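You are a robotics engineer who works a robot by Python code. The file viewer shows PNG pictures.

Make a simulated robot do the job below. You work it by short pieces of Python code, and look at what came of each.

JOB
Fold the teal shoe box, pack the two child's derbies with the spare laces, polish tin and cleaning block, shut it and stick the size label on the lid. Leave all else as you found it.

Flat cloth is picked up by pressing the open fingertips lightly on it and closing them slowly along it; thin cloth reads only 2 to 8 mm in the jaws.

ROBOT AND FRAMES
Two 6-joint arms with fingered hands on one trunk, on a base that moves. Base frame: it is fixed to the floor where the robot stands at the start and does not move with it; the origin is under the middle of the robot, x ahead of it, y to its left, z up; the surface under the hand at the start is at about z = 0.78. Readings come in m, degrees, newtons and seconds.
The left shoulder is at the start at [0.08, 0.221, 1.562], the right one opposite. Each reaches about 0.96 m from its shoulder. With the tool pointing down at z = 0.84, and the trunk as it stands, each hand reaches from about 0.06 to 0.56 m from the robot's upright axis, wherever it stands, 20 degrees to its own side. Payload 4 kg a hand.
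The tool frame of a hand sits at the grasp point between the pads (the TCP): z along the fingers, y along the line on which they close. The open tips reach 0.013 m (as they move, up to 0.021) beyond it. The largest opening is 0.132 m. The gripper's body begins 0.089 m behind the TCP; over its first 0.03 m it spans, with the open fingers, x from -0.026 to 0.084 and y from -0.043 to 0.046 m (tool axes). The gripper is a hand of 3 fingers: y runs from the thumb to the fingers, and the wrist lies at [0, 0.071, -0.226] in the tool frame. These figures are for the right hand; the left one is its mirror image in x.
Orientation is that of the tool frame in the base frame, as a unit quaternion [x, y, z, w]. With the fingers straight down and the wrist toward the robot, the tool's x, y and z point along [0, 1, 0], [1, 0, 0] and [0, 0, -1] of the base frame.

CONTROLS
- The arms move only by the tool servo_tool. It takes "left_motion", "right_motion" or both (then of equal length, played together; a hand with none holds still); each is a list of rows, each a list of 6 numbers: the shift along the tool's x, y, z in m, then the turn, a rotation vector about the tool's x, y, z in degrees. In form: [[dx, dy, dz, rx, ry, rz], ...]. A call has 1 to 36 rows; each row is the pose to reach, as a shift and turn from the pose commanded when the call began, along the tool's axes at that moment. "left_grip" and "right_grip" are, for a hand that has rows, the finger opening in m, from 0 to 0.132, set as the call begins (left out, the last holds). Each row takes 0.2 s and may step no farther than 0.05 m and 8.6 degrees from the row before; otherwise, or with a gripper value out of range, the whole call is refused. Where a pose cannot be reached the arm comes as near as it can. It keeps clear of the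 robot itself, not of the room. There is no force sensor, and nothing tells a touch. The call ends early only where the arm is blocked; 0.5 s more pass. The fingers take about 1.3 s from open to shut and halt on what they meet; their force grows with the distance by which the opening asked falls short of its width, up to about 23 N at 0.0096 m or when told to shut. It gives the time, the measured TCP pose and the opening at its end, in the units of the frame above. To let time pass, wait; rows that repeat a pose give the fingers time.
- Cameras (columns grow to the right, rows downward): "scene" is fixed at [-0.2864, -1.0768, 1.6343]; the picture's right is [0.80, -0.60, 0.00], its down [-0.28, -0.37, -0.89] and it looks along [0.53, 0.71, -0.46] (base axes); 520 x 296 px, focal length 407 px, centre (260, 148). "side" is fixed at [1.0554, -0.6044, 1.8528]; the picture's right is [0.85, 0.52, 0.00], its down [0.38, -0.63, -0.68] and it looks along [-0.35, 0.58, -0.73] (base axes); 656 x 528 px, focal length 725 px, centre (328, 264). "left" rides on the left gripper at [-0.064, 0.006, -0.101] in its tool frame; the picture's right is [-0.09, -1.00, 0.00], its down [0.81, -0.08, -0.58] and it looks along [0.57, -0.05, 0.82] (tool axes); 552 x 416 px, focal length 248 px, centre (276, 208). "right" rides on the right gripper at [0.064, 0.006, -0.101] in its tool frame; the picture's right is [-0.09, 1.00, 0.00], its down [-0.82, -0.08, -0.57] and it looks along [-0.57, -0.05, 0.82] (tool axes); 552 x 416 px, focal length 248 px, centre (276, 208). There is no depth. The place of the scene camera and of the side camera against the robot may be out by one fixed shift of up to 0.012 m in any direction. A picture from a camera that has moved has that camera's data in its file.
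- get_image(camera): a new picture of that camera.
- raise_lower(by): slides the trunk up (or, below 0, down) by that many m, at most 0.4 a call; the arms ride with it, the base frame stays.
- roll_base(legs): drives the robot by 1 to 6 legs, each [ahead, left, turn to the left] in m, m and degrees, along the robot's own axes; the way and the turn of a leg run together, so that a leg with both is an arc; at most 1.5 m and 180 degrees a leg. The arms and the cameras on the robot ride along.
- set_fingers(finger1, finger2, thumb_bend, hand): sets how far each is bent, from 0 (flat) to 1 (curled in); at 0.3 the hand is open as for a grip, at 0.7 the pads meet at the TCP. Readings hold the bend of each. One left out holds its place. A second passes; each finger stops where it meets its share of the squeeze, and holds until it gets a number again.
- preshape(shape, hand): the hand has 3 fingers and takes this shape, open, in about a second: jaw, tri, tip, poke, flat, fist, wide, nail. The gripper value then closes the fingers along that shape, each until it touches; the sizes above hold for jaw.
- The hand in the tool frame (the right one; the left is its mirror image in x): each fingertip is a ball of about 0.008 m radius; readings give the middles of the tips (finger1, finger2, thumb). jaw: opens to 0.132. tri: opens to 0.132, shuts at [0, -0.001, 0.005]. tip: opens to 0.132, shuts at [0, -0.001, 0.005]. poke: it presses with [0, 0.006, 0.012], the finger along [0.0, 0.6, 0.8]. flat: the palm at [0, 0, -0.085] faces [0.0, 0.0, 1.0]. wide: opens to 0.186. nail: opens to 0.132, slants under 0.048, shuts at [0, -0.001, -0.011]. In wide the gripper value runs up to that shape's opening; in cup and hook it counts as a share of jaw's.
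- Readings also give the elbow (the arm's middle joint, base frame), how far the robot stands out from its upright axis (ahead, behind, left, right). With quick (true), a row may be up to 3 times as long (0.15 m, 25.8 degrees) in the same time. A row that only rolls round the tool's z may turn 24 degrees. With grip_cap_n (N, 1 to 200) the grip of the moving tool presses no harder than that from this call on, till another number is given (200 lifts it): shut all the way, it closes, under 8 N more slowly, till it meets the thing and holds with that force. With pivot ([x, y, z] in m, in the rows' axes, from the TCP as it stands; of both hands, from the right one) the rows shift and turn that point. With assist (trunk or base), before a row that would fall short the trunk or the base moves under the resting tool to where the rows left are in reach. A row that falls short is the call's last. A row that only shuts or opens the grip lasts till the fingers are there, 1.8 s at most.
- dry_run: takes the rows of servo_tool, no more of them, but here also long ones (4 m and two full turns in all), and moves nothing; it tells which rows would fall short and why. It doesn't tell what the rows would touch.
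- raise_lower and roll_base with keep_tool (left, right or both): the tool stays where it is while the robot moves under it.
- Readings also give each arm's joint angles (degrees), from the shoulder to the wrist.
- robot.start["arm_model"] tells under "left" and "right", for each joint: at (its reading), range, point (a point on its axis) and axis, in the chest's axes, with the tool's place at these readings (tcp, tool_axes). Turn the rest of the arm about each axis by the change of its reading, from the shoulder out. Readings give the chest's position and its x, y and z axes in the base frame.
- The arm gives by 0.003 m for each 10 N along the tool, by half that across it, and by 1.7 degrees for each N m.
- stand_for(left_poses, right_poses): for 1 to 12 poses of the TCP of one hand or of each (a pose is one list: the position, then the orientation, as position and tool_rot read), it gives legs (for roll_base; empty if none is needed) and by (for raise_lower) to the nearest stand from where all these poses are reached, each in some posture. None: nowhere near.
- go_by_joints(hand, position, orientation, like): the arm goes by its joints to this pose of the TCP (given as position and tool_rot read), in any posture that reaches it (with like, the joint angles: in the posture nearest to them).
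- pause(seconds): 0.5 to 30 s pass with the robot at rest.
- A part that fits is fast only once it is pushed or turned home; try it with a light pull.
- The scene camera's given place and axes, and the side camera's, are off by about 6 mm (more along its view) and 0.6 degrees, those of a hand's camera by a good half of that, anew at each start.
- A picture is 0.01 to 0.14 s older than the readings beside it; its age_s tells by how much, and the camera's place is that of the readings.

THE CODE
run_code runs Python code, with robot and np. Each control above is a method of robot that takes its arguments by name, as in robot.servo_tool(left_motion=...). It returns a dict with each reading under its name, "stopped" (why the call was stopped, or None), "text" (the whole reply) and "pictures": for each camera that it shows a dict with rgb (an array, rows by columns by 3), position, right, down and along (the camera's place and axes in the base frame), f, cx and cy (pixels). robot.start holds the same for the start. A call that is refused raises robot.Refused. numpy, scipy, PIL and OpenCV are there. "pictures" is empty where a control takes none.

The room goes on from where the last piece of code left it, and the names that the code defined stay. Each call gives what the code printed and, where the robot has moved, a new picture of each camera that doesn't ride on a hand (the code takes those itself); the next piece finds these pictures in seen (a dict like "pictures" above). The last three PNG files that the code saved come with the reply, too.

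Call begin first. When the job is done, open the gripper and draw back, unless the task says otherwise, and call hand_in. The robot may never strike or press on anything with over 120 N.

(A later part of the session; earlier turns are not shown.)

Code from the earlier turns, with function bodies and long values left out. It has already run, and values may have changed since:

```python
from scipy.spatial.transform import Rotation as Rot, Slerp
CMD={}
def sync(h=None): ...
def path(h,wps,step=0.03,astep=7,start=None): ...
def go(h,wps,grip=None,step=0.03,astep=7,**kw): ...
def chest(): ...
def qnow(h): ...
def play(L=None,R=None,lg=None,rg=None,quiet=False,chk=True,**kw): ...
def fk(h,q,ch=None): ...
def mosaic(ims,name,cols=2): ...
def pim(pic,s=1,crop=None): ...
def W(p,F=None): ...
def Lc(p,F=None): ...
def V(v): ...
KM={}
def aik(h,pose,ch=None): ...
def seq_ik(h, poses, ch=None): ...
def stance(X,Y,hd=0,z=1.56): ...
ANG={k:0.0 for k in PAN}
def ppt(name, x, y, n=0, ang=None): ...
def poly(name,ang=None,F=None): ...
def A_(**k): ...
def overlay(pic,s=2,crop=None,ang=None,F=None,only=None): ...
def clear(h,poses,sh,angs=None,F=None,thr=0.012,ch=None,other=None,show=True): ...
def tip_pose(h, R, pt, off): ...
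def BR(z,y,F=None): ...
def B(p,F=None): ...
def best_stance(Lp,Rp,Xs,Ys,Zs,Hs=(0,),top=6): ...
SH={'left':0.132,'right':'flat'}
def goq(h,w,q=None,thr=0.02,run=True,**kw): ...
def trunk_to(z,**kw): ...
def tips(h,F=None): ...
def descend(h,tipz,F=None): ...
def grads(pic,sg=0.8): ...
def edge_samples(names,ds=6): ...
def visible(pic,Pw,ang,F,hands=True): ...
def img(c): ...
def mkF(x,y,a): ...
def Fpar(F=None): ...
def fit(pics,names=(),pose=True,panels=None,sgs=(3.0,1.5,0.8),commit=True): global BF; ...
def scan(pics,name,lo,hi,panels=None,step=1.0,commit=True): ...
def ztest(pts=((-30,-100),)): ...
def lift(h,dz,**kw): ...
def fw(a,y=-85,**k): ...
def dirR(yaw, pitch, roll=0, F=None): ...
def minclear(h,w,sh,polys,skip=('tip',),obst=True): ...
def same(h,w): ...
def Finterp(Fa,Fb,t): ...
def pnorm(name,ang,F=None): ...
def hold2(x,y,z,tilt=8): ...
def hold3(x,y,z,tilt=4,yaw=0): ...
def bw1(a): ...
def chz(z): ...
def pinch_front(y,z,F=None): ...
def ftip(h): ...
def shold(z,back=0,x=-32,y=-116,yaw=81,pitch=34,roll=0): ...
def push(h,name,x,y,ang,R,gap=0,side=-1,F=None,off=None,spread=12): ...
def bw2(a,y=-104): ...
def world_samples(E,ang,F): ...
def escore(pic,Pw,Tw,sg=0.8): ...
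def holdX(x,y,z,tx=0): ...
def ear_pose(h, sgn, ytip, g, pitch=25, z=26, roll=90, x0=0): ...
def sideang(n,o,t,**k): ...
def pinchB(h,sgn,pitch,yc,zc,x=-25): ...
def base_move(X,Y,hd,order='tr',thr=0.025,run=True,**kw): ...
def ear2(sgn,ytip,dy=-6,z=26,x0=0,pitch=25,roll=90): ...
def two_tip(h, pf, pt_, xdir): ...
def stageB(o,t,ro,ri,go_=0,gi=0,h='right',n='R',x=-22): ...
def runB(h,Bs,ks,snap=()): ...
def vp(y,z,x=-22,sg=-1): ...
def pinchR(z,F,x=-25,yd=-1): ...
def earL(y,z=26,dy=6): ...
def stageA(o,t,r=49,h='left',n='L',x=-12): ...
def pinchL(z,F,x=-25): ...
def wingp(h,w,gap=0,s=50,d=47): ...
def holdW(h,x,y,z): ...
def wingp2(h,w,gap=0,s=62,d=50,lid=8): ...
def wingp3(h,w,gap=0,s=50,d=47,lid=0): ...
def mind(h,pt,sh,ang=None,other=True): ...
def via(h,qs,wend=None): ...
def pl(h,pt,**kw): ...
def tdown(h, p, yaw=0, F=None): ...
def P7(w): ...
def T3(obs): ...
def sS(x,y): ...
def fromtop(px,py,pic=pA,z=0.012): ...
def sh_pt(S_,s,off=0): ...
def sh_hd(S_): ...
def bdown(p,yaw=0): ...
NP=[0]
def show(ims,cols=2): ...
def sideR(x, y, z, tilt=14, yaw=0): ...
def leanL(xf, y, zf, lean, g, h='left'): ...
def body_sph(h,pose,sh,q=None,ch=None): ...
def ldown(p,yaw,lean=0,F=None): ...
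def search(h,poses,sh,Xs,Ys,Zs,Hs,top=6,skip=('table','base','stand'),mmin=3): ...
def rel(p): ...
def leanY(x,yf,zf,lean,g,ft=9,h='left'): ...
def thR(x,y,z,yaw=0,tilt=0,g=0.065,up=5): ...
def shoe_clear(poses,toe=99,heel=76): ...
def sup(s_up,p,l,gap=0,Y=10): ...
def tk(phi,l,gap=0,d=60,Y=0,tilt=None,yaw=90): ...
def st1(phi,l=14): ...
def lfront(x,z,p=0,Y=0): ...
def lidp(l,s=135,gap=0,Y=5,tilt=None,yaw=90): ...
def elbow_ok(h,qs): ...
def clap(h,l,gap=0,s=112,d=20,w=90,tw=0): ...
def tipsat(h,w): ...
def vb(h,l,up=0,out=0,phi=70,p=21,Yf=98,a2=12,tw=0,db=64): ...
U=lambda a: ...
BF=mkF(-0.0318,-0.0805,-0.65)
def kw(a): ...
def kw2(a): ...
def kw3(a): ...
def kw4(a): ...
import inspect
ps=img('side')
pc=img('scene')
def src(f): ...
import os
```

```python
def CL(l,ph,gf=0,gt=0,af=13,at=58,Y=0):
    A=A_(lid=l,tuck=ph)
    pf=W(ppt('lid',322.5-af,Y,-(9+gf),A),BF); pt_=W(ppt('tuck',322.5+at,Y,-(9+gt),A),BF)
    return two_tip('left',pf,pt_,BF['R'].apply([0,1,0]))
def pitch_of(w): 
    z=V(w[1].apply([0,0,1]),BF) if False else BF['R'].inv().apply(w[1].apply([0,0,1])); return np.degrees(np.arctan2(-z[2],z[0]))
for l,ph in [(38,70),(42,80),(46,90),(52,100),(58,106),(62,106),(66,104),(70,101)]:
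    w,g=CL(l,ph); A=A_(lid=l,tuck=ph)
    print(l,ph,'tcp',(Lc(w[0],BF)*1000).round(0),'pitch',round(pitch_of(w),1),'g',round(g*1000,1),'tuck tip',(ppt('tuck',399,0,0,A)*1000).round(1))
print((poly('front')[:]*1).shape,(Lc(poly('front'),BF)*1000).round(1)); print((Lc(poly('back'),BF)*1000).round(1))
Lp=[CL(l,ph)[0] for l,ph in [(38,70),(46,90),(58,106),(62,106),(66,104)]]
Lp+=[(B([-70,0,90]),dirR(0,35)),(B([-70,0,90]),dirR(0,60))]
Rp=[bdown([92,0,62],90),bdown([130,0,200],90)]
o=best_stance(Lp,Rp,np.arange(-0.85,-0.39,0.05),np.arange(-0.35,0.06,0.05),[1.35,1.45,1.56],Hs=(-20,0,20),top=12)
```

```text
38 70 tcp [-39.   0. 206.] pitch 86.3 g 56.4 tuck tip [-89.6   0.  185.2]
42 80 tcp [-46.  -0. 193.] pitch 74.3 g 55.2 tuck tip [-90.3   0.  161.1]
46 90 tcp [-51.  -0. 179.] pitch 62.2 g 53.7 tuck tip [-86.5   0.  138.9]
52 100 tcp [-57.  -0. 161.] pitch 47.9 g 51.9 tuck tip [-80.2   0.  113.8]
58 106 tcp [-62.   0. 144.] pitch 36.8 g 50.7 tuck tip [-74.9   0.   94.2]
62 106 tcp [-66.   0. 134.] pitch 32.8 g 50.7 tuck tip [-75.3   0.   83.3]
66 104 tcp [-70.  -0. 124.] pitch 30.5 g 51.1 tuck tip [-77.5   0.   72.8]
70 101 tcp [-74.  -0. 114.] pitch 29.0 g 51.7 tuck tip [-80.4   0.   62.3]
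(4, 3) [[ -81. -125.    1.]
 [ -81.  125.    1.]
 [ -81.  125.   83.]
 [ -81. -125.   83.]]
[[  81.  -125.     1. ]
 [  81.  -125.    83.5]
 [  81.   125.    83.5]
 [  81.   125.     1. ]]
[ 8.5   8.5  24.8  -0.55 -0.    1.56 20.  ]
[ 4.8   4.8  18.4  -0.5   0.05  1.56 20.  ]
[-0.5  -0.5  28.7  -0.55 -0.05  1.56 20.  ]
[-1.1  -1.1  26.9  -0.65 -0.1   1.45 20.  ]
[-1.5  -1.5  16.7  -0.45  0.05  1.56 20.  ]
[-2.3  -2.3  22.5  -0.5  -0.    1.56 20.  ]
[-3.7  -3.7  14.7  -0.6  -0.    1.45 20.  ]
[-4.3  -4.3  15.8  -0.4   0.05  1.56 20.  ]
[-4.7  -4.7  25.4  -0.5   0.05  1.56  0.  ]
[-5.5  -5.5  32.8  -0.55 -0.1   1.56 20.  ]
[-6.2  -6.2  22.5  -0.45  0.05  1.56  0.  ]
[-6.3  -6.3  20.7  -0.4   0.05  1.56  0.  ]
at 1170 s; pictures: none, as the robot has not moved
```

```python
print(KM['left']['rg'].tolist(), KM['right']['rg'].tolist())
for st in [(-0.55,0,20,1.56),(-0.65,-0.1,0,1.56),(-0.65,-0.2,0,1.56),(-0.75,-0.1,0,1.45),(-0.65,0.0,0,1.56),(-0.65,-0.1,0,1.4)]:
    ch=stance(*st); print(st)
    for w in Lp[:6]:
        print('   ',[q.round().tolist() for q in aik('left',w,ch)])
    print('  R',[q.round().tolist() for q in aik('right',Rp[0],ch)])
```

```text
[[-107.0, 107.0], [-66.0, 124.0], [2.0, 147.0], [-164.0, 164.0], [-115.0, 115.0], [-172.0, 172.0]] [[-107.0, 107.0], [-66.0, 124.0], [2.0, 147.0], [-164.0, 164.0], [-115.0, 115.0], [-172.0, 172.0]]
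(-0.55, 0, 20, 1.56)
    [[-50.0, 50.0, 25.0, -163.0, 106.0, -151.0], [-50.0, 50.0, 25.0, 17.0, -106.0, 29.0]]
    [[-55.0, 25.0, 64.0, -173.0, 99.0, -145.0], [-55.0, 25.0, 64.0, 7.0, -99.0, 35.0]]
    [[-63.0, 12.0, 70.0, 171.0, 72.0, -136.0], [-63.0, 12.0, 70.0, -9.0, -72.0, 44.0]]
    [[-65.0, 11.0, 68.0, 167.0, 67.0, -133.0], [-65.0, 11.0, 68.0, -13.0, -67.0, 47.0]]
    [[-66.0, 11.0, 66.0, 165.0, 63.0, -130.0], [-66.0, 11.0, 66.0, -15.0, -63.0, 50.0]]
    [[-64.0, 14.0, 57.0, 168.0, 60.0, -132.0], [-64.0, 14.0, 57.0, -12.0, -60.0, 48.0]]
  R [[16.0, 19.0, 51.0, -138.0, 72.0, -99.0], [16.0, 19.0, 51.0, 42.0, -72.0, 81.0]]
(-0.65, -0.1, 0, 1.56)
    [[-19.0, 39.0, 44.0, -168.0, 118.0, -160.0], [-19.0, 39.0, 44.0, 12.0, -118.0, 20.0]]
    [[-23.0, 18.0, 74.0, -175.0, 104.0, -157.0], [-23.0, 18.0, 74.0, 5.0, -104.0, 23.0]]
    [[-29.0, 4.0, 80.0, 174.0, 73.0, -151.0], [-29.0, 4.0, 80.0, -6.0, -73.0, 29.0]]
    [[-30.0, 2.0, 79.0, 171.0, 66.0, -148.0], [-30.0, 2.0, 79.0, -9.0, -66.0, 32.0]]
    [[-31.0, 1.0, 77.0, 169.0, 62.0, -146.0], [-31.0, 1.0, 77.0, -11.0, -62.0, 34.0]]
    [[-30.0, 5.0, 69.0, 172.0, 61.0, -148.0], [-30.0, 5.0, 69.0, -8.0, -61.0, 32.0]]
  R []
(-0.65, -0.2, 0, 1.56)
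    [[-10.0, 33.0, 55.0, -174.0, 124.0, -170.0], [-10.0, 33.0, 55.0, 6.0, -124.0, 10.0]]
    [[-12.0, 13.0, 81.0, -178.0, 106.0, -169.0], [-12.0, 13.0, 81.0, 2.0, -106.0, 11.0]]
    [[-15.0, -2.0, 87.0, 177.0, 72.0, -165.0], [-15.0, -2.0, 87.0, -3.0, -72.0, 15.0]]
    [[-16.0, -4.0, 86.0, 175.0, 65.0, -164.0], [-16.0, -4.0, 86.0, -5.0, -65.0, 16.0]]
    [[-16.0, -5.0, 84.0, 174.0, 60.0, -163.0], [-16.0, -5.0, 84.0, -6.0, -60.0, 17.0]]
    [[-16.0, -2.0, 76.0, 176.0, 60.0, -164.0], [-16.0, -2.0, 76.0, -4.0, -60.0, 16.0]]
  R []
(-0.75, -0.1, 0, 1.45)
    []
    [[-19.0, 35.0, 66.0, -176.0, 112.0, -161.0], [-19.0, 35.0, 66.0, 4.0, -112.0, 19.0]]
    [[-23.0, 17.0, 82.0, 175.0, 87.0, -158.0], [-23.0, 17.0, 82.0, -5.0, -87.0, 22.0]]
    [[-24.0, 14.0, 82.0, 173.0, 81.0, -157.0], [-24.0, 14.0, 82.0, -7.0, -81.0, 23.0]]
    [[-25.0, 13.0, 81.0, 172.0, 76.0, -156.0], [-25.0, 13.0, 81.0, -8.0, -76.0, 24.0]]
    [[-24.0, 15.0, 74.0, 174.0, 76.0, -156.0], [-24.0, 15.0, 74.0, -6.0, -76.0, 24.0]]
  R []
(-0.65, 0.0, 0, 1.56)
    []
    [[-33.0, 27.0, 61.0, -173.0, 98.0, -148.0], [-33.0, 27.0, 61.0, 7.0, -98.0, 32.0]]
    [[-40.0, 13.0, 68.0, 171.0, 72.0, -139.0], [-40.0, 13.0, 68.0, -8.0, -72.0, 41.0]]
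    [[-42.0, 12.0, 66.0, 168.0, 66.0, -136.0], [-42.0, 12.0, 66.0, -12.0, -66.0, 44.0]]
    [[-43.0, 12.0, 64.0, 166.0, 62.0, -134.0], [-43.0, 12.0, 64.0, -14.0, -62.0, 46.0]]
    [[-41.0, 15.0, 55.0, 169.0, 59.0, -135.0], [-41.0, 15.0, 55.0, -11.0, -59.0, 45.0]]
  R []
(-0.65, -0.1, 0, 1.4)
    [[-19.0, 39.0, 71.0, -162.0, 144.0, -150.0], [-19.0, 39.0, 71.0, 18.0, -144.0, 30.0]]
    [[-23.0, 22.0, 96.0, -174.0, 129.0, -155.0], [-23.0, 22.0, 96.0, 6.0, -129.0, 25.0]]
    [[-29.0, 4.0, 107.0, 174.0, 99.0, -154.0], [-29.0, 4.0, 107.0, -6.0, -99.0, 26.0]]
    [[-30.0, 2.0, 107.0, 172.0, 93.0, -152.0], [-30.0, 2.0, 107.0, -8.0, -93.0, 28.0]]
    [[-31.0, -0.0, 106.0, 171.0, 89.0, -151.0], [-31.0, -0.0, 106.0, -9.0, -89.0, 29.0]]
    [[-30.0, 1.0, 101.0, 173.0, 89.0, -152.0], [-30.0, 1.0, 101.0, -7.0, -89.0, 28.0]]
  R []
at 1170 s; pictures: none, as the robot has not moved
```

```python
def up(w,dz,dx=0): return (w[0]+BF['R'].apply([dx/1000,0,dz/1000]),w[1])
seqA=[(42,80),(46,90),(52,100),(58,106),(62,106),(66,104)]
def LP(Y): 
    L=[CL(l,ph,Y=Y)[0] for l,ph in seqA]
    return [up(L[0],30)]+L+[(B([-82,Y,62]),dirR(0,32))]
res=[]
for YL,YR,yw in [(0,0,96),(15,0,96),(15,-10,96)]:
  Lp=LP(YL); Rp=[bdown([92,YR,62],yw),bdown([135,YR,200],yw)]
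  o=best_stance(Lp,Rp,np.arange(-0.66,-0.43,0.03),np.arange(-0.15,0.08,0.03),[1.52,1.58],Hs=(0,10,20),top=0)
  for a in o[:8]:
    ch=stance(a[3],a[4],a[6],a[5])
    c=clear('left',Lp,0.055,thr=0.1,ch=ch,other=(Rp[0],0.09),show=False); c={k:round(v[0]*1000) for k,v in c.items() if k[0]=='other'}
    print(YL,YR,np.round(a,2),c)
```

```text
0 0 [ 8.9   8.9  17.5  -0.57  0.    1.58 20.  ] {('other', 'palm'): 14, ('other', 'cam'): 2, ('other', 'wrist'): -35, ('other', 'arm'): 4}
0 0 [ 8.3   8.3  17.5  -0.51  0.06  1.58 20.  ] {('other', 'f1'): 10, ('other', 'palm'): -21, ('other', 'cam'): -27, ('other', 'wrist'): -58, ('other', 'arm'): -18}
0 0 [ 8.2   8.2  21.5  -0.54  0.03  1.58 20.  ] {('other', 'f1'): 22, ('other', 'palm'): -6, ('other', 'cam'): -18, ('other', 'wrist'): -47, ('other', 'arm'): -4}
0 0 [ 7.2   7.2  12.7  -0.63  0.    1.52 20.  ] {('other', 'f1'): 30, ('other', 'palm'): 6, ('other', 'cam'): -11, ('other', 'wrist'): -37, ('other', 'arm'): 4}
0 0 [ 7.    7.   14.9  -0.54  0.06  1.58 10.  ] {('other', 'palm'): 7, ('other', 'cam'): 4, ('other', 'wrist'): -48, ('other', 'arm'): -5}
0 0 [ 6.2   6.2  18.4  -0.6   0.03  1.52 20.  ] {('other', 'f1'): 13, ('other', 'palm'): -13, ('other', 'cam'): -38, ('other', 'wrist'): -44, ('other', 'arm'): -9}
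0 0 [ 5.7   5.7  16.   -0.48  0.06  1.58 20.  ] {('other', 'f1'): 7, ('other', 'f2'): 28, ('other', 'palm'): -25, ('other', 'cam'): -33, ('other', 'wrist'): -59, ('other', 'arm'): -22}
0 0 [ 5.7   5.7  15.3  -0.57 -0.03  1.58 20.  ] {('other', 'palm'): 24, ('other', 'cam'): 7, ('other', 'wrist'): -26, ('other', 'arm'): 11}
15 0 [10.9  10.9  18.2  -0.57  0.03  1.58 20.  ] {('other', 'palm'): 17, ('other', 'cam'): 2, ('other', 'wrist'): -32, ('other', 'arm'): 10}
15 0 [10.1  10.1  19.4  -0.54  0.06  1.58 20.  ] {('other', 'f1'): 28, ('other', 'palm'): -2, ('other', 'cam'): -17, ('other', 'wrist'): -46, ('other', 'arm'): -2}
15 0 [ 8.9   8.9  16.6  -0.6   0.06  1.52 20.  ] {('other', 'f1'): 21, ('other', 'palm'): -8, ('other', 'cam'): -36, ('other', 'wrist'): -44, ('other', 'arm'): -11}
15 0 [ 7.3   7.3  17.5  -0.57  0.    1.58 20.  ] {('other', 'palm'): 26, ('other', 'cam'): 6, ('other', 'wrist'): -21, ('other', 'arm'): 18}
15 0 [ 6.7   6.7  17.5  -0.51  0.06  1.58 20.  ] {('other', 'f1'): 23, ('other', 'palm'): -7, ('other', 'cam'): -27, ('other', 'wrist'): -44, ('other', 'arm'): -6}
15 0 [ 6.6   6.6  21.5  -0.54  0.03  1.58 20.  ] {('other', 'palm'): 8, ('other', 'cam'): -14, ('other', 'wrist'): -32, ('other', 'arm'): 10}
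15 0 [ 6.3   6.3  12.7  -0.63  0.    1.52 20.  ] {('other', 'palm'): 19, ('other', 'cam'): -6, ('other', 'wrist'): -22, ('other', 'arm'): 18}
15 0 [ 5.5   5.5  14.9  -0.54  0.06  1.58 10.  ] {('other', 'palm'): 18, ('other', 'cam'): 6, ('other', 'wrist'): -34, ('other', 'arm'): 9}
15 -10 [10.9  10.9  18.3  -0.57  0.03  1.58 20.  ] {('other', 'palm'): 23, ('other', 'cam'): 5, ('other', 'wrist'): -26, ('other', 'arm'): 16}
15 -10 [10.1  10.1  18.7  -0.54  0.06  1.58 20.  ] {('other', 'palm'): 3, ('other', 'cam'): -15, ('other', 'wrist'): -40, ('other', 'arm'): 2}
15 -10 [ 8.9   8.9  15.9  -0.6   0.06  1.52 20.  ] {('other', 'f1'): 28, ('other', 'palm'): -2, ('other', 'cam'): -33, ('other', 'wrist'): -38, ('other', 'arm'): -8}
15 -10 [ 7.3   7.3  18.   -0.57  0.    1.58 20.  ] {('other', 'cam'): 8, ('other', 'wrist'): -14, ('other', 'arm'): 24}
15 -10 [ 6.7   6.7  16.8  -0.51  0.06  1.58 20.  ] {('other', 'f1'): 29, ('other', 'palm'): -2, ('other', 'cam'): -24, ('other', 'wrist'): -39, ('other', 'arm'): -4}
15 -10 [ 6.6   6.6  20.8  -0.54  0.03  1.58 20.  ] {('other', 'palm'): 14, ('other', 'cam'): -12, ('other', 'wrist'): -27, ('other', 'arm'): 16}
15 -10 [ 6.3   6.3  13.5  -0.63  0.    1.52 20.  ] {('other', 'palm'): 25, ('other', 'cam'): -3, ('other', 'wrist'): -16, ('other', 'arm'): 24}
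15 -10 [ 5.5   5.5  14.9  -0.54  0.06  1.58 10.  ] {('other', 'palm'): 24, ('other', 'cam'): 8, ('other', 'wrist'): -28, ('other', 'arm'): 15}
at 1170 s; pictures: none, as the robot has not moved
```

```python
def RB(gap=0,dz=0,tilt=25,lean=6,Y=0,z=58,sp=-9):
    R=BR([0,0,-1],[0,-1,0])*Rot.from_euler('z',sp,degrees=True)
    R=BF['R']*Rot.from_euler('y',lean,degrees=True)*Rot.from_euler('x',tilt,degrees=True)*BF['R'].inv()*R
    T=np.array([[0.012,0.033,0.005],[-0.012,0.033,0.005],[0,-0.034,0.004]])
    xs=BF['R'].inv().apply(R.apply(T))[:,0]*1000
    return (B([82+8+gap-xs.min(),Y,z+dz]),R),xs
for sp in (-10,0,10): print(sp,RB(sp=sp)[1].round(1))
w=RB(sp=0)[0]; print(BF['R'].inv().apply(w[1].apply([0,0,1])),BF['R'].inv().apply(w[1].apply([0,1,0])))
```

```text
-10 [15.6 -8.1 -4.8]
0 [ 10.  -13.9   1.1]
10 [  4.1 -19.3   7. ]
[-0.0947  0.4226 -0.9013] [-0.0442 -0.9063 -0.4203]
at 1170 s; pictures: none, as the robot has not moved
```

```python
print(RB(sp=-12)[1].round(1))
res=[]
for YL,tilt in [(10,25),(10,35)]:
  Lp=LP(YL); Rp=[RB(sp=-12,tilt=tilt)[0],RB(gap=30,dz=120,sp=-12,tilt=tilt)[0]]
  o=best_stance(Lp,Rp,np.arange(-0.66,-0.43,0.03),np.arange(-0.15,0.08,0.03),[1.52,1.58],Hs=(0,10,20),top=0)
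  for a in o[:14]:
    ch=stance(a[3],a[4],a[6],a[5])
    c=clear('left',Lp,0.055,thr=0.1,ch=ch,other=(Rp[0],0.05),show=False); c={k[1]:round(v[0]*1000) for k,v in c.items() if k[0]=='other'}
    print(YL,tilt,np.round(a,2),c)
```

```text
[16.7 -6.9 -5.9]
10 25 [ 3.    3.    6.3  -0.45  0.06  1.58 20.  ] {'cam': 5, 'wrist': -31, 'arm': 10}
10 25 [ 2.1   2.1   5.8  -0.48  0.03  1.58 20.  ] {'wrist': -3}
10 25 [ 0.6   0.6   9.3  -0.45  0.03  1.58 20.  ] {'cam': 9, 'wrist': -16, 'arm': 24}
10 25 [-0.   -0.    6.7  -0.54  0.06  1.52 20.  ] {'cam': 5, 'wrist': -22, 'arm': 17}
10 25 [-0.2  -0.2  12.   -0.48  0.    1.58 20.  ] {'wrist': 12}
10 25 [-0.8  -0.8   5.2  -0.45  0.03  1.58 10.  ] {'wrist': 8}
10 25 [-1.5  -1.5  12.5  -0.45  0.    1.58 20.  ] {'cam': 16, 'wrist': 1}
10 25 [-2.2  -2.2  14.4  -0.48 -0.03  1.58 20.  ] {'wrist': 25}
10 25 [-2.7  -2.7  10.1  -0.45  0.    1.58 10.  ] {'wrist': 24}
10 25 [-2.8  -2.8   4.6  -0.51  0.06  1.52 20.  ] {'palm': 27, 'cam': -20, 'wrist': -38, 'arm': 7}
10 25 [-3.1  -3.1   9.2  -0.54  0.03  1.52 20.  ] {'cam': 5, 'wrist': -8, 'arm': 27}
10 25 [-3.4  -3.4  15.9  -0.45 -0.03  1.58 20.  ] {'cam': 26, 'wrist': 20}
10 25 [-4.   -4.   15.   -0.48 -0.06  1.58 20.  ] {}
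10 25 [-4.4  -4.4  11.5  -0.45 -0.03  1.58 10.  ] {}
10 35 [-4.8  -4.8   1.6  -0.48  0.06  1.52 20.  ] {'palm': 25, 'cam': -7, 'wrist': -26, 'arm': 16}
10 35 [-5.   -5.    5.4  -0.45 -0.06  1.58 20.  ] {}
10 35 [-5.5  -5.5   6.2  -0.51  0.03  1.52 20.  ] {'cam': 19, 'wrist': -2}
10 35 [-6.2  -6.2  -0.1  -0.45  0.06  1.52 20.  ] {'palm': 15, 'cam': -18, 'wrist': -41, 'arm': 10}
10 35 [-6.5  -6.5   6.7  -0.45 -0.09  1.58 20.  ] {}
10 35 [-7.3  -7.3   4.7  -0.48  0.03  1.52 20.  ] {'cam': 2, 'wrist': -14}
10 35 [-7.7  -7.7   4.1  -0.45  0.06  1.52 10.  ] {'cam': 1, 'wrist': -15}
10 35 [-7.8  -7.8   3.5  -0.45 -0.12  1.58 20.  ] {}
10 35 [-7.9  -7.9   9.2  -0.51  0.    1.52 20.  ] {'cam': 23, 'wrist': 13}
10 35 [-8.6  -8.6   3.2  -0.45  0.03  1.52 20.  ] {'cam': -4, 'wrist': -24, 'arm': 27}
10 35 [-9.1  -9.1   8.7  -0.48  0.03  1.52 10.  ] {'cam': 25, 'wrist': 10}
10 35 [-9.5  -9.5   7.9  -0.48  0.    1.52 20.  ] {'cam': 14, 'wrist': 2}
10 35 [-9.9  -9.9   7.3  -0.45  0.03  1.52 10.  ] {'cam': 12, 'wrist': 0}
10 35 [-10.   -10.    12.4   -0.51  -0.03   1.52  20.  ] {'wrist': 30}
at 1170 s; pictures: none, as the robot has not moved
```

```python
def TH(x,z,pitch,g=0.052,Y=0):
    R=dirR(0,pitch); return tip_pose('left',R,B([x,Y,z]),np.array([0,-(g/2+0.0084),0.0045]))
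def LP(Y):
    return [TH(-74,235,52,Y=Y),TH(-74,198,52,Y=Y),TH(-80,165,50,Y=Y)]+[CL(l,ph,Y=Y)[0] for l,ph in seqA[2:]]+[(B([-82,Y,62]),dirR(0,32))]
for YL,tilt in [(10,0),(10,12),(10,22)]:
  Lp=LP(YL); Rp=[RB(sp=-10,tilt=tilt)[0],RB(gap=30,dz=120,sp=-10,tilt=tilt)[0]]
  o=best_stance(Lp,Rp,np.arange(-0.66,-0.43,0.03),np.arange(-0.21,0.08,0.03),[1.52,1.58],Hs=(0,10,20),top=0)
  n=0
  for a in o[:60]:
    ch=stance(a[3],a[4],a[6],a[5])
    c=clear('left',Lp,0.055,thr=0.1,ch=ch,other=(Rp[0],0.05),show=False); c={k[1]:round(v[0]*1000) for k,v in c.items() if k[0]=='other'}
    if not c and n<7: print(YL,tilt,np.round(a,2),c); n+=1
```

```text
10 0 [ 7.5   7.5  19.   -0.45 -0.15  1.58 10.  ] {}
10 0 [ 7.3   7.3  25.7  -0.45 -0.12  1.58 10.  ] {}
10 0 [ 7.2   7.2  28.3  -0.48 -0.12  1.58 20.  ] {}
10 0 [ 7.2   7.2  27.8  -0.45 -0.09  1.58 10.  ] {}
10 0 [ 7.    7.   32.4  -0.45 -0.18  1.58 20.  ] {}
10 0 [ 7.    7.   30.3  -0.45 -0.15  1.58 20.  ] {}
10 0 [ 7.    7.   27.5  -0.45 -0.12  1.58 20.  ] {}
10 12 [ 7.7   7.7   8.3  -0.51 -0.12  1.58 20.  ] {}
10 12 [ 7.6   7.6  25.8  -0.48 -0.09  1.58 20.  ] {}
10 12 [ 7.5   7.5  17.7  -0.45 -0.15  1.58 10.  ] {}
10 12 [ 7.3   7.3  23.2  -0.45 -0.12  1.58 10.  ] {}
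10 12 [ 7.2   7.2  27.9  -0.48 -0.12  1.58 20.  ] {}
10 12 [ 7.2   7.2  26.8  -0.45 -0.09  1.58 10.  ] {}
10 12 [ 7.2   7.2  25.2  -0.45 -0.09  1.58 20.  ] {}
10 22 [ 7.6   7.6  20.6  -0.48 -0.09  1.58 20.  ] {}
10 22 [ 7.3   7.3  18.5  -0.45 -0.06  1.58 10.  ] {}
10 22 [ 7.3   7.3  11.9  -0.45 -0.12  1.58 10.  ] {}
10 22 [ 7.2   7.2  24.6  -0.45 -0.09  1.58 20.  ] {}
10 22 [ 7.2   7.2  18.3  -0.48 -0.12  1.58 20.  ] {}
10 22 [ 7.2   7.2  16.3  -0.45 -0.09  1.58 10.  ] {}
10 22 [ 7.    7.   29.3  -0.45 -0.15  1.58 20.  ] {}
at 1170 s; pictures: none, as the robot has not moved
```

```python
Lp=LP(8); Rp=[RB(sp=-10,tilt=10)[0],RB(gap=30,dz=120,sp=-10,tilt=10)[0]]
print(RB(sp=-10,tilt=10)[1].round(1))
for st in [(-0.48,-0.09,20,1.58),(-0.48,-0.06,10,1.58),(-0.5,-0.06,10,1.58),(-0.5,-0.03,0,1.58),(-0.52,-0.06,20,1.58)]:
    ch=stance(*st); m,qs=seq_ik('left',Lp,ch); mr,qr=seq_ik('right',Rp,ch); print(st,round(m,1),round(mr,1),'elbow',elbow_ok('left',qs), elbow_ok('right',qr) if qr is not None else None)
    print(qs.round().astype(int).tolist()); print(qr.round().astype(int).tolist() if qr is not None else None)
    clear('left',Lp,0.055,thr=0.0,angs=[A_(),A_(),A_(lid=52,tuck=80)]+[A_(lid=l,tuck=p) for l,p in seqA[2:]]+[A_(lid=90,tuck=90)],ch=ch,other=(Rp[0],0.05))
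clear('right',Rp,0.05,thr=0.02,ch=ch)
```

```text
[16.4 -7.2 -5.7]
(-0.48, -0.09, 20, 1.58) 7.6 25.8 elbow 168 262
[[-53, 2, 104, 1, -107, 32], [-53, 1, 99, 1, -101, 32], [-54, -1, 95, 0, -94, 33], [-55, -2, 90, -1, -87, 34], [-59, -6, 88, -8, -72, 40], [-61, -7, 85, -12, -65, 43], [-62, -7, 83, -14, -61, 46], [-63, -4, 69, -15, -52, 50]]
[[9, 19, 43, 54, -74, 73], [10, 15, 71, 51, -89, 91]]
left near: lid-f1tip -4@7, lid-f2tip -4@7, tuck-thtip -2@1, front-thtip -1@6
(-0.48, -0.06, 10, 1.58) 7.4 14.3 elbow 168 293
[[-50, -1, 107, 2, -108, 39], [-50, -1, 101, 1, -101, 39], [-51, -3, 97, 0, -94, 40], [-52, -4, 92, -1, -87, 41], [-57, -7, 89, -10, -73, 48], [-60, -8, 87, -14, -67, 52], [-61, -9, 84, -16, -64, 56], [-62, -5, 70, -17, -54, 60]]
[[1, 29, 26, -125, 71, -114], [1, 21, 62, -129, 89, -92]]
left near: lid-f1tip -4@7, lid-f2tip -4@7, tuck-thtip -2@1, front-thtip -1@6, other-wrist 17@0
(-0.5, -0.06, 10, 1.58) 7.7 -999 elbow 168 None
[[-48, 2, 104, 1, -107, 37], [-48, 1, 99, 1, -101, 37], [-49, -1, 95, 0, -94, 38], [-50, -1, 90, -1, -87, 39], [-55, -5, 87, -9, -72, 46], [-57, -6, 85, -13, -67, 50], [-58, -7, 82, -16, -63, 53], [-59, -3, 68, -16, -54, 57]]
None
left near: lid-f1tip -4@7, lid-f2tip -4@7, tuck-thtip -2@1, front-thtip -1@6
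(-0.5, -0.03, 0, 1.58) 7.5 -999 elbow 167 None
[[-44, -1, 107, 2, -107, 43], [-44, -2, 101, 2, -101, 43], [-46, -3, 97, 0, -94, 44], [-47, -4, 92, -1, -87, 45], [-52, -7, 89, -10, -74, 53], [-55, -8, 86, -15, -69, 58], [-56, -8, 83, -17, -65, 61], [-57, -4, 69, -18, -56, 65]]
None
left near: lid-f1tip -4@7, lid-f2tip -4@7, tuck-thtip -2@1, front-thtip -1@6
(-0.52, -0.06, 20, 1.58) 9.2 11.8 elbow 164 305
[[-53, 9, 95, 1, -106, 32], [-53, 9, 89, 1, -100, 32], [-54, 7, 86, 0, -93, 33], [-55, 6, 81, -1, -85, 34], [-59, 2, 79, -8, -71, 40], [-60, 1, 77, -12, -65, 43], [-61, 0, 75, -14, -61, 46], [-62, 4, 59, -15, -51, 49]]
[[14, 31, 24, -126, 72, -116], [14, 22, 61, -130, 90, -94]]
left near: lid-f1tip -4@7, lid-f2tip -4@7, tuck-thtip -2@1, front-thtip -1@6, other-wrist 5@0
right near: back-f2tip -1@0, back-f2 1@0, back-th 1@0, back-thtip 1@0, lid-th 2@0, lid-f2 5@0, lid-thtip 16@0
at 1170 s; pictures: none, as the robot has not moved
```

```python
sync()
Ls=[(CMD['left'][0]+BF['R'].apply([0,0.07,0.015]),CMD['left'][1])]
Rs=[(CMD['right'][0]+BF['R'].apply([0,-0.07,0.015]),CMD['right'][1])]
pL=path('left',Ls,step=0.015); pR=path('right',Rs,step=0.015)
clear('left',pL,0.05); clear('right',pR,0.05)
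play(L=pL,R=pR)
trunk_to(1.58)
assert base_move(-0.76,-0.09,0)
print(qnow('left'),qnow('right'))
```

```text
left near: 
right near: 
left at [0.463  0.0359 1.019 ] err mm [-0.9 -1.8  0.3] deg [0. 0. 0.] w 0.0492 J [  16.    13.8   82.1   16.9  -98.4 -105.4]
right at [ 0.5678 -0.3271  1.019 ] err mm [ 0.6  1.2 -0.6] deg [0. 0. 0.] w 0.0501 J [  13.7   10.9   86.    17.2  -98.  -100.5]
trunk 1.5774 None
base [-0.7543 -0.0892  0.7983] [-0.1657, -0.3645, 17.1]
[  16.    13.9   82.2   16.8  -98.6 -105.4] [  13.7   11.    86.    17.2  -98.1 -100.5]
at 1174 s; pictures: scene, side
```

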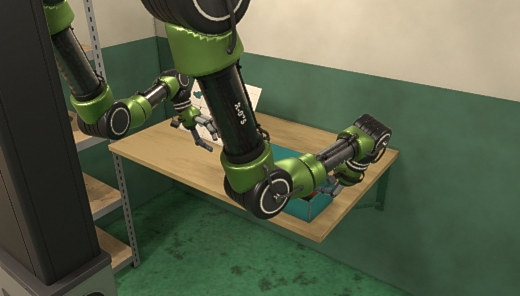

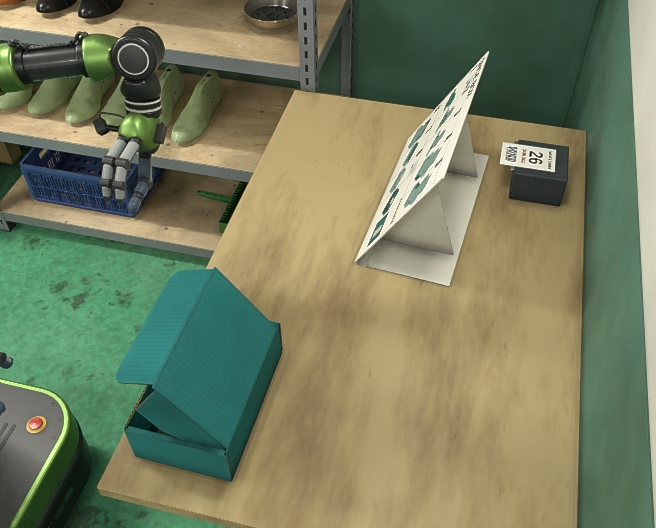

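```python
fit([seen['side']],('lid','tuck'))
print(Lc(BF['o'])*1000, ANG['lid'],ANG['tuck'])
qL=np.array([-45,0,112,1,-105,32.]); qR=np.array([30,15,85,51,-89,91.])
ptL=via('left',[qL]); ptR=via('right',[np.array([25,11,90,30,-92,0.]),qR])
print(len(ptL),len(ptR),mind('left',ptL,0.05),mind('right',ptR,0.05))
ch=stance(-0.48,-0.09,20,1.58)
def fk_at(h,q,ch):
    p,R=fk(h,q); c0=chest(); Rm=Rot.from_matrix(ch[1]@c0[1].T); return (ch[0]+Rm.apply(p-c0[0]),Rm*R)
for h,q in (('left',qL),('right',qR)):
    w=fk_at(h,q,ch); print(h,(Lc(w[0],BF)*1000).round(),BF['R'].inv().apply(w[1].apply([0,0,1])).round(2)); clear(h,[w],0.05,ch=ch,thr=0.06)
```

```text
pose [-17.9612 -75.0467  -2.0397] {'lid': np.float64(39.4), 'tuck': np.float64(68.4)}
[-17.9612 -75.0467   0.    ] 39.415470865105334 68.40396367753877
13 32 (0.1, None) (0.1, None)
left [-20.  57. 309.] [ 0.71  0.05 -0.7 ]
left near: 
right [ 220. -169.  264.] [ 0.2   0.17 -0.97]
right near:
at 1174 s; pictures: none, as the robot has not moved
```

```python
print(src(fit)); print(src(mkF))
Fold=mkF(-0.0243,-0.0798,-1.23)
print(Lc(Fold['o']))
cr=(100,255,300,495)
p=seen['side']
show([overlay(p,4,cr),overlay(p,4,cr,ang=A_(lid=37.8,tuck=70.2),F=Fold)],2)
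```

```text
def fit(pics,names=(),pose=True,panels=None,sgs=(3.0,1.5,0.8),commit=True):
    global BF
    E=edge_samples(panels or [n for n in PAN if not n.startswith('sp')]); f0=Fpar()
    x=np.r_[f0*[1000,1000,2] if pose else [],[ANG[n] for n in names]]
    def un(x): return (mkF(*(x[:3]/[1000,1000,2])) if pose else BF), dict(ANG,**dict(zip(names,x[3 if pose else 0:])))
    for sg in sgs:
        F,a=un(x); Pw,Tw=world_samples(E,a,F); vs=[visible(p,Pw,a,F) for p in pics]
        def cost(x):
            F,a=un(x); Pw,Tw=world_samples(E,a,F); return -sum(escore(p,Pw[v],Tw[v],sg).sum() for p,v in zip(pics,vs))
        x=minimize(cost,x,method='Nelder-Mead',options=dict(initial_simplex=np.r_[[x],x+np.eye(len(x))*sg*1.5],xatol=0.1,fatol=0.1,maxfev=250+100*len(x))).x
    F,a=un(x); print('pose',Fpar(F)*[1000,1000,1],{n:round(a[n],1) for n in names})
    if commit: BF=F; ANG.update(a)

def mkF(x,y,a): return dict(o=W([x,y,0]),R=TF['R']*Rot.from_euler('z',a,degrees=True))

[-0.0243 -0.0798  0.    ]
at 1174 s; pictures: v560.png
```

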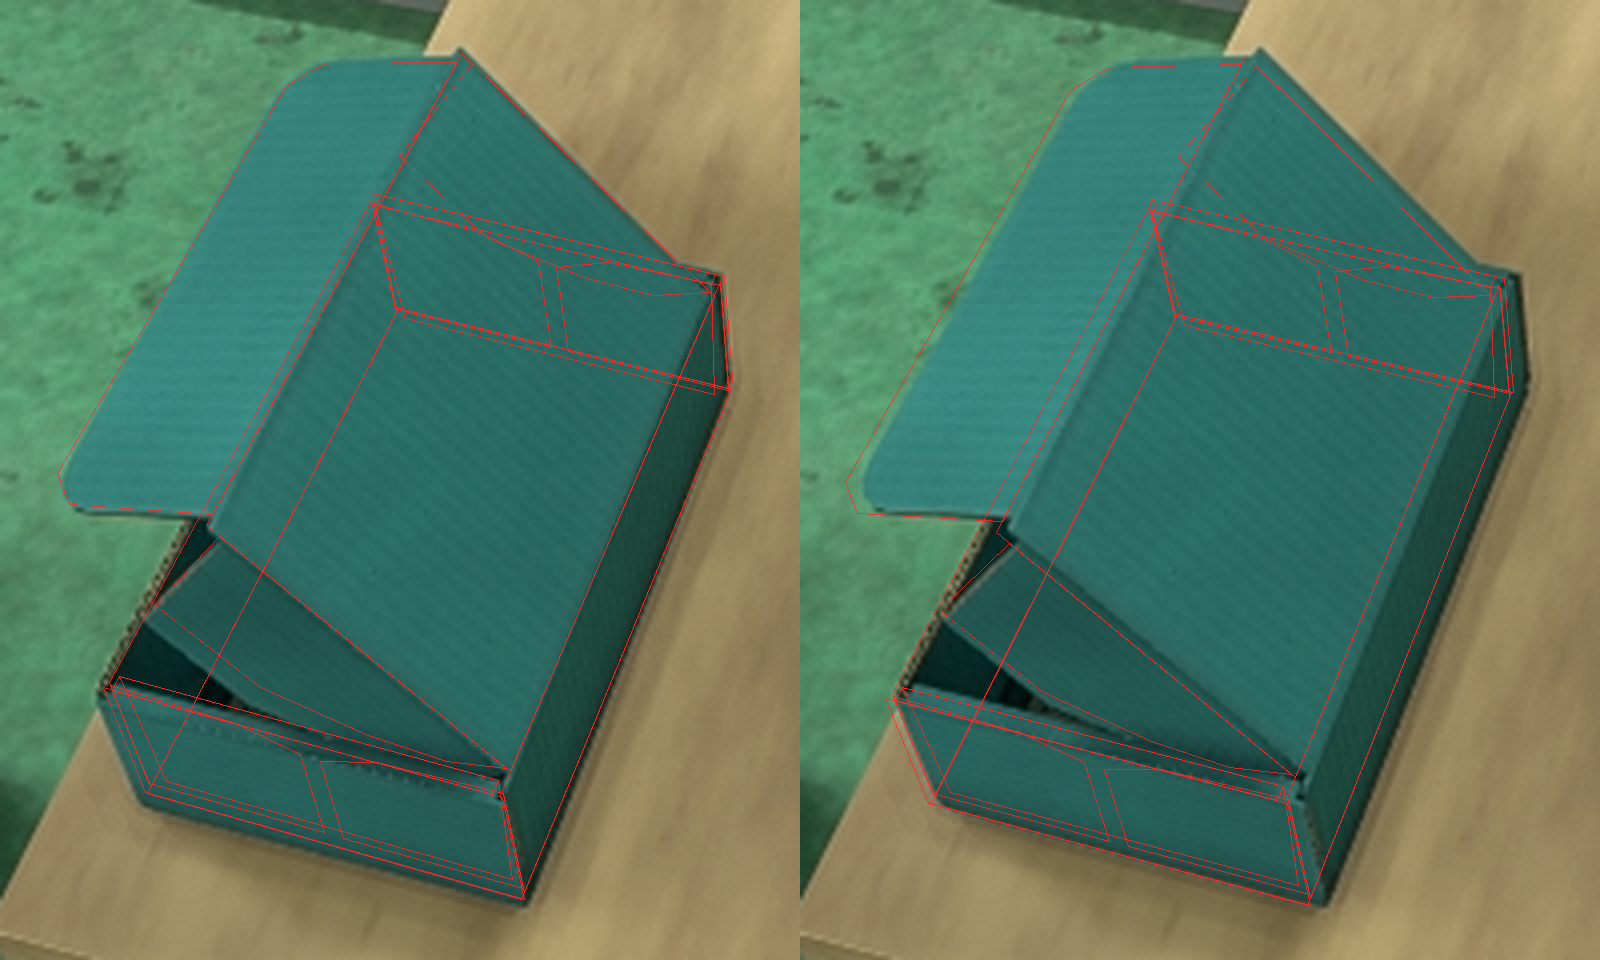

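```python
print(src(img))
p=img('side')
BF=Fold; ANG.update(lid=37.8,tuck=70.2)
fit([p],('lid','tuck'))
show([overlay(p,4,cr),overlay(p,4,cr,ang=A_(lid=37.8,tuck=70.2),F=Fold)],2)
```

```text
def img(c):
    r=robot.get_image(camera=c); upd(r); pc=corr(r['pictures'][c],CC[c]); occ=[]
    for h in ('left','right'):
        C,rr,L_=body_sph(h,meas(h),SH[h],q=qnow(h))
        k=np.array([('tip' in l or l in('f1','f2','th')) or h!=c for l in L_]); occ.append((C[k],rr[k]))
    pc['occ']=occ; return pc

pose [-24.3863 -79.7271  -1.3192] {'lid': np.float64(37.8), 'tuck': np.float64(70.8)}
at 1174 s; pictures: v561.png
```

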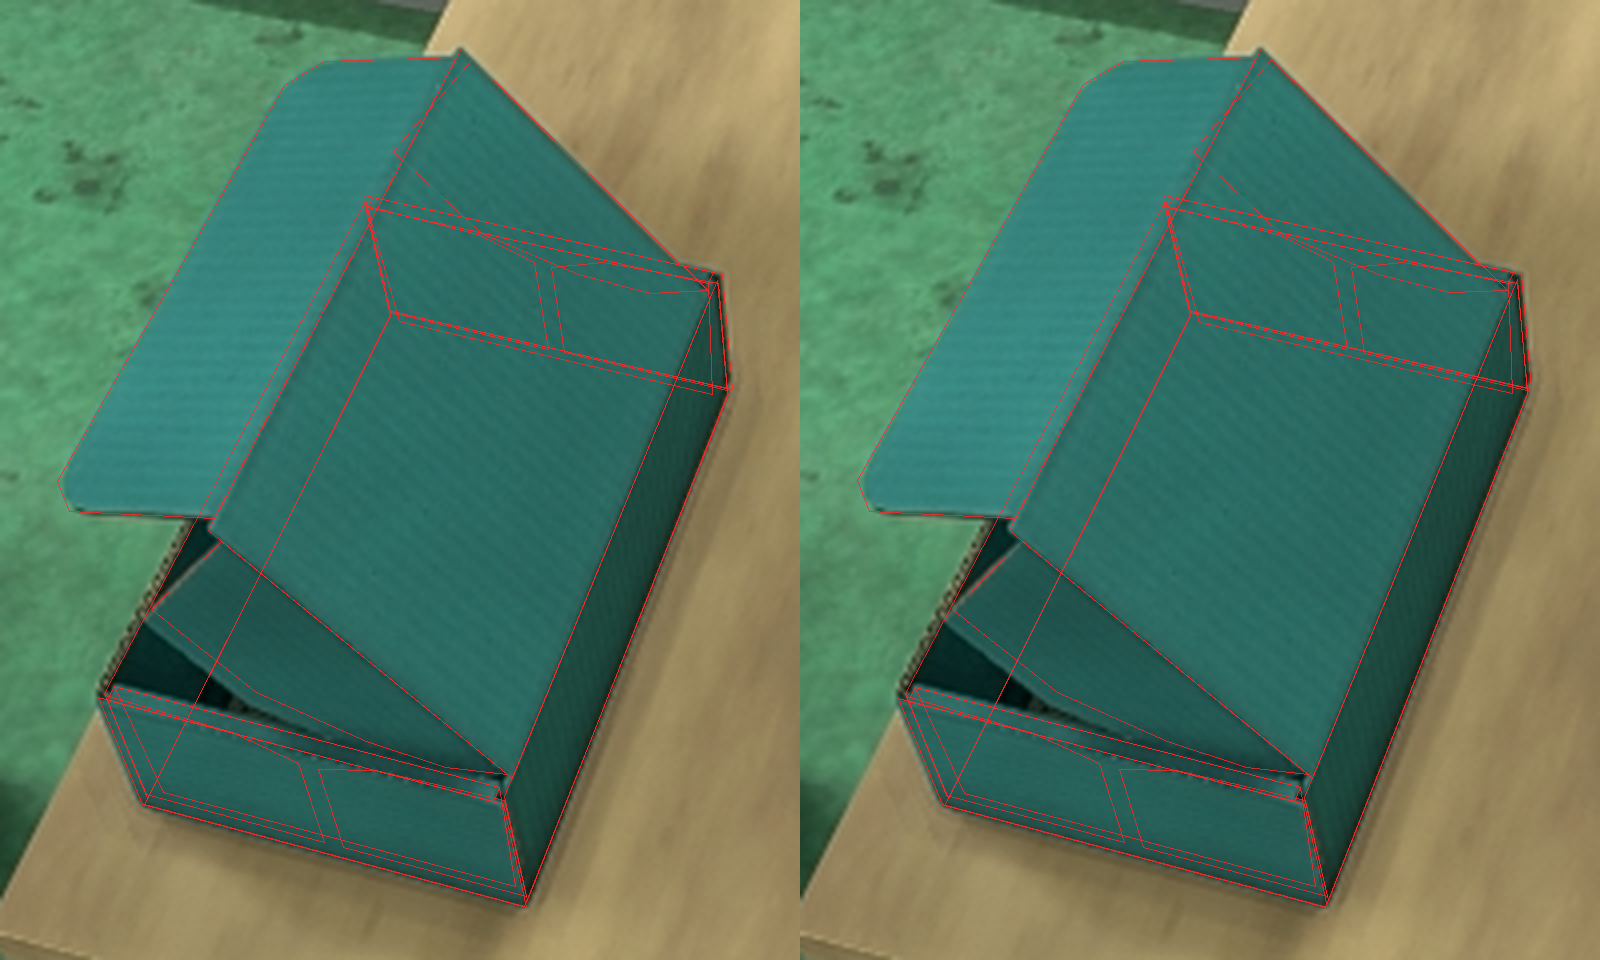

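```python
ptL=via('left',[qL]); ptR=via('right',[np.array([25,11,90,30,-92,0.]),qR])
print(mind('left',ptL,0.05),mind('right',ptR,0.05))
pl('right',ptR[:14],chk=False); pl('right',ptR[14:26],chk=False); pl('right',ptR[26:],chk=False)
pl('left',ptL,chk=False)
print(base_move(-0.48,-0.09,20,'tr',run=False))
```

```text
(np.float64(0.09845893178601875), ('tuck', 'thtip')) (0.1, None)
right at [ 0.5452 -0.4909  1.0743] err mm [-1.7 -1.5  0.1] deg [-0.2  0.  -0.1] w 0.0501 J [ 23.6  10.5  90.5  27.9 -93.6 -16.1]
right at [ 0.5373 -0.5716  1.0496] err mm [ 0.1 -1.7  0.9] deg [-0.2  0.1 -0.1] w 0.0501 J [ 28.5  13.1  88.   43.3 -90.8  57.5]
right at [ 0.5037 -0.5616  1.0455] err mm [ 0.4 -0.5  0.7] deg [ 0.2 -0.1 -0.2] w 0.0501 J [ 30.4  14.6  86.   51.4 -89.5  91.2]
left at [ 0.2845 -0.3151  1.088 ] err mm [-1.  -0.2 -2.1] deg [ 0.4 -0.2 -0.1] w 0.0494 J [ -45.6   -0.3  112.4    0.4 -105.    32.4]
False
at 1186 s; pictures: scene, side
```

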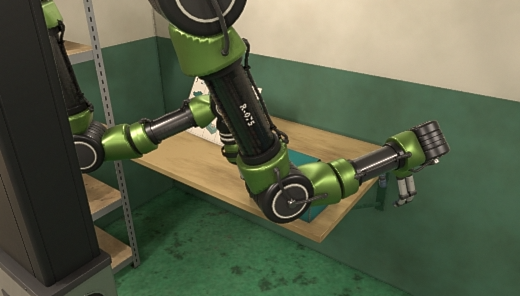

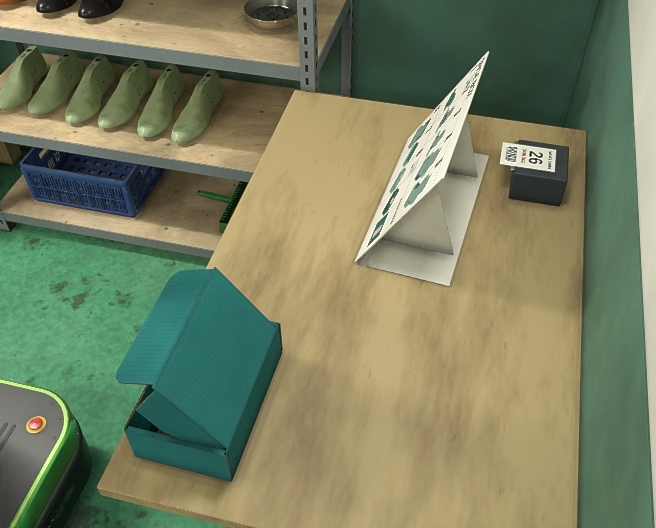

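```python
assert base_move(-0.48,-0.09,20,'tr')
for h in ('left','right'): print(h,tips(h).round(0).tolist())
RBk=dict(sp=-11,tilt=10,lean=10,z=60)
print(RB(**RBk)[1].round(1))
wR0=RB(gap=45,dz=130,**RBk)[0]; wR1=RB(gap=25,dz=0,**RBk)[0]; wR2=RB(gap=0,**RBk)[0]
ptR=goq('right',wR0,run=False); print(mind('right',ptR,0.05))
p2=path('right',[wR1,wR2],step=0.02,start=wR0); print(seq_ik('right',[wR0]+p2)[0]); clear('right',p2,0.05,other=(CMD['left'],0.05))
Lp=LP(8); print(seq_ik('left',Lp))
```

```text
base [-0.4745 -0.0926  0.7963] [0.1027, -0.2842, 36.3]
left [[19.0, 51.0, 329.0], [15.0, 75.0, 325.0], [-30.0, 52.0, 280.0]]
right [[237.0, -206.0, 254.0], [213.0, -203.0, 250.0], [234.0, -140.0, 266.0]]
[16.  -7.3 -6.1]
right near: 
[ 30.  15.  85.  51. -89.  91.] [ 10.  20.  66.  52. -92.  93.] 8
(np.float64(0.09245680454972366), ('lid', 'f2tip'))
12.259862799632344
right near: back-f2tip -1@8, back-thtip 1@8, back-f2 1@8, back-th 1@8, lid-th 3@8, lid-f2 7@8
(np.float64(7.204737794036745), array([[ -52.6592,    0.7135,  105.5021,    1.2588, -107.7953,   32.0878],
       [ -52.673 ,    0.0584,  100.0285,    1.2245, -101.6677,   31.9645],
       [ -53.8727,   -1.8879,   96.2908,    0.1458,  -94.282 ,   32.9475],
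       [ -54.6127,   -2.541 ,   91.4259,   -1.0309,  -87.0009,   33.7169],
       [ -58.9326,   -6.8558,   89.1204,   -8.3563,  -71.8582,   39.9007],
       [ -60.8437,   -7.968 ,   86.6949,  -11.8607,  -65.7184,   43.5935],
       [ -62.2057,   -8.4071,   84.2661,  -14.344 ,  -61.5996,   46.5711],
       [ -63.1832,   -4.9927,   70.1572,  -15.0305,  -52.4741,   50.1411]]))
at 1190 s; pictures: scene, side
```

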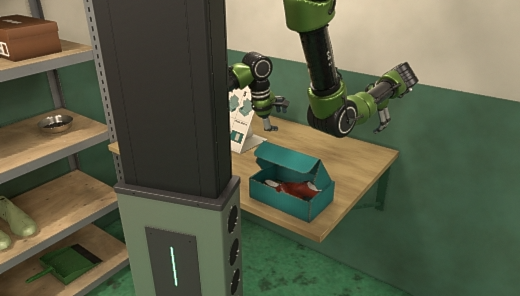

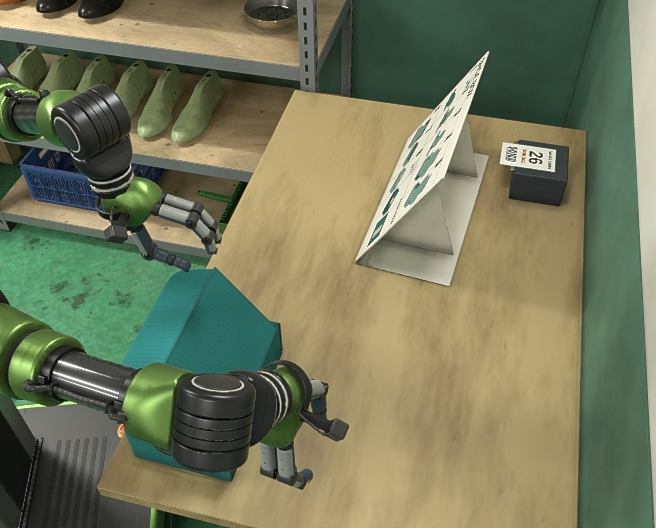

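```python
ptL=path('left',[Lp[0]],step=0.02); print(mind('left',ptL,0.052))
pl('left',ptL,lg=0.052); SH['left']=0.052
ptR=goq('right',wR0,run=False); print(mind('right',ptR,0.05))
p2=path('right',[wR1],step=0.025,start=wR0); print(mind('right',p2,0.05))
assert mind('right',ptR+p2,0.05)[0]>0.015
pl('right',ptR+p2,chk=False)
go('right',[RB(gap=1,**RBk)[0]],step=0.008)
print(tips('right').round(1),tips('left').round(1))
p=img('side'); q=img('left'); s=img('scene'); r=img('right')
show([overlay(p,2,(60,200,420,520)),overlay(q,1.3),overlay(s,4,(220,100,400,240)),overlay(r,1.3)],2)
```

```text
(np.float64(0.034098886392125896), ('tuck', 'thtip'))
left at [ 0.4846 -0.1445  1.04  ] err mm [ 0.   0.7 -1.7] deg [0.2 0.2 0. ] w 0.051 J [ -53.2    0.9  105.1    0.9 -107.9   32.5]
right near: 
[ 30.  15.  85.  51. -89.  91.] [ 10.  20.  66.  52. -92.  93.] 8
(np.float64(0.09251606303864915), ('lid', 'f2tip'))
(np.float64(0.024449346430314566), ('back', 'f2tip'))
right at [ 0.6498 -0.1057  0.8424] err mm [-2.5  0.6  0.4] deg [-0.  -0.  -0.1] w 0.0501 J [  9.5  28.2  28.7  54.7 -74.1  70. ]
right at [ 0.6271 -0.1116  0.8434] err mm [-2.1  1.2  1.4] deg [-0.  -0.  -0.1] w 0.0501 J [  8.9  20.6  42.   53.7 -77.   75. ]
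[[112.8 -26.7  48.2]
 [ 89.1 -31.9  51.7]
 [ 90.4  34.3  64.8]] [[-18.5  -3.4 274.5]
 [-19.5  21.3 275.2]
 [-74.6   9.6 233.8]]
at 1196 s; pictures: scene, side, v562.png
```

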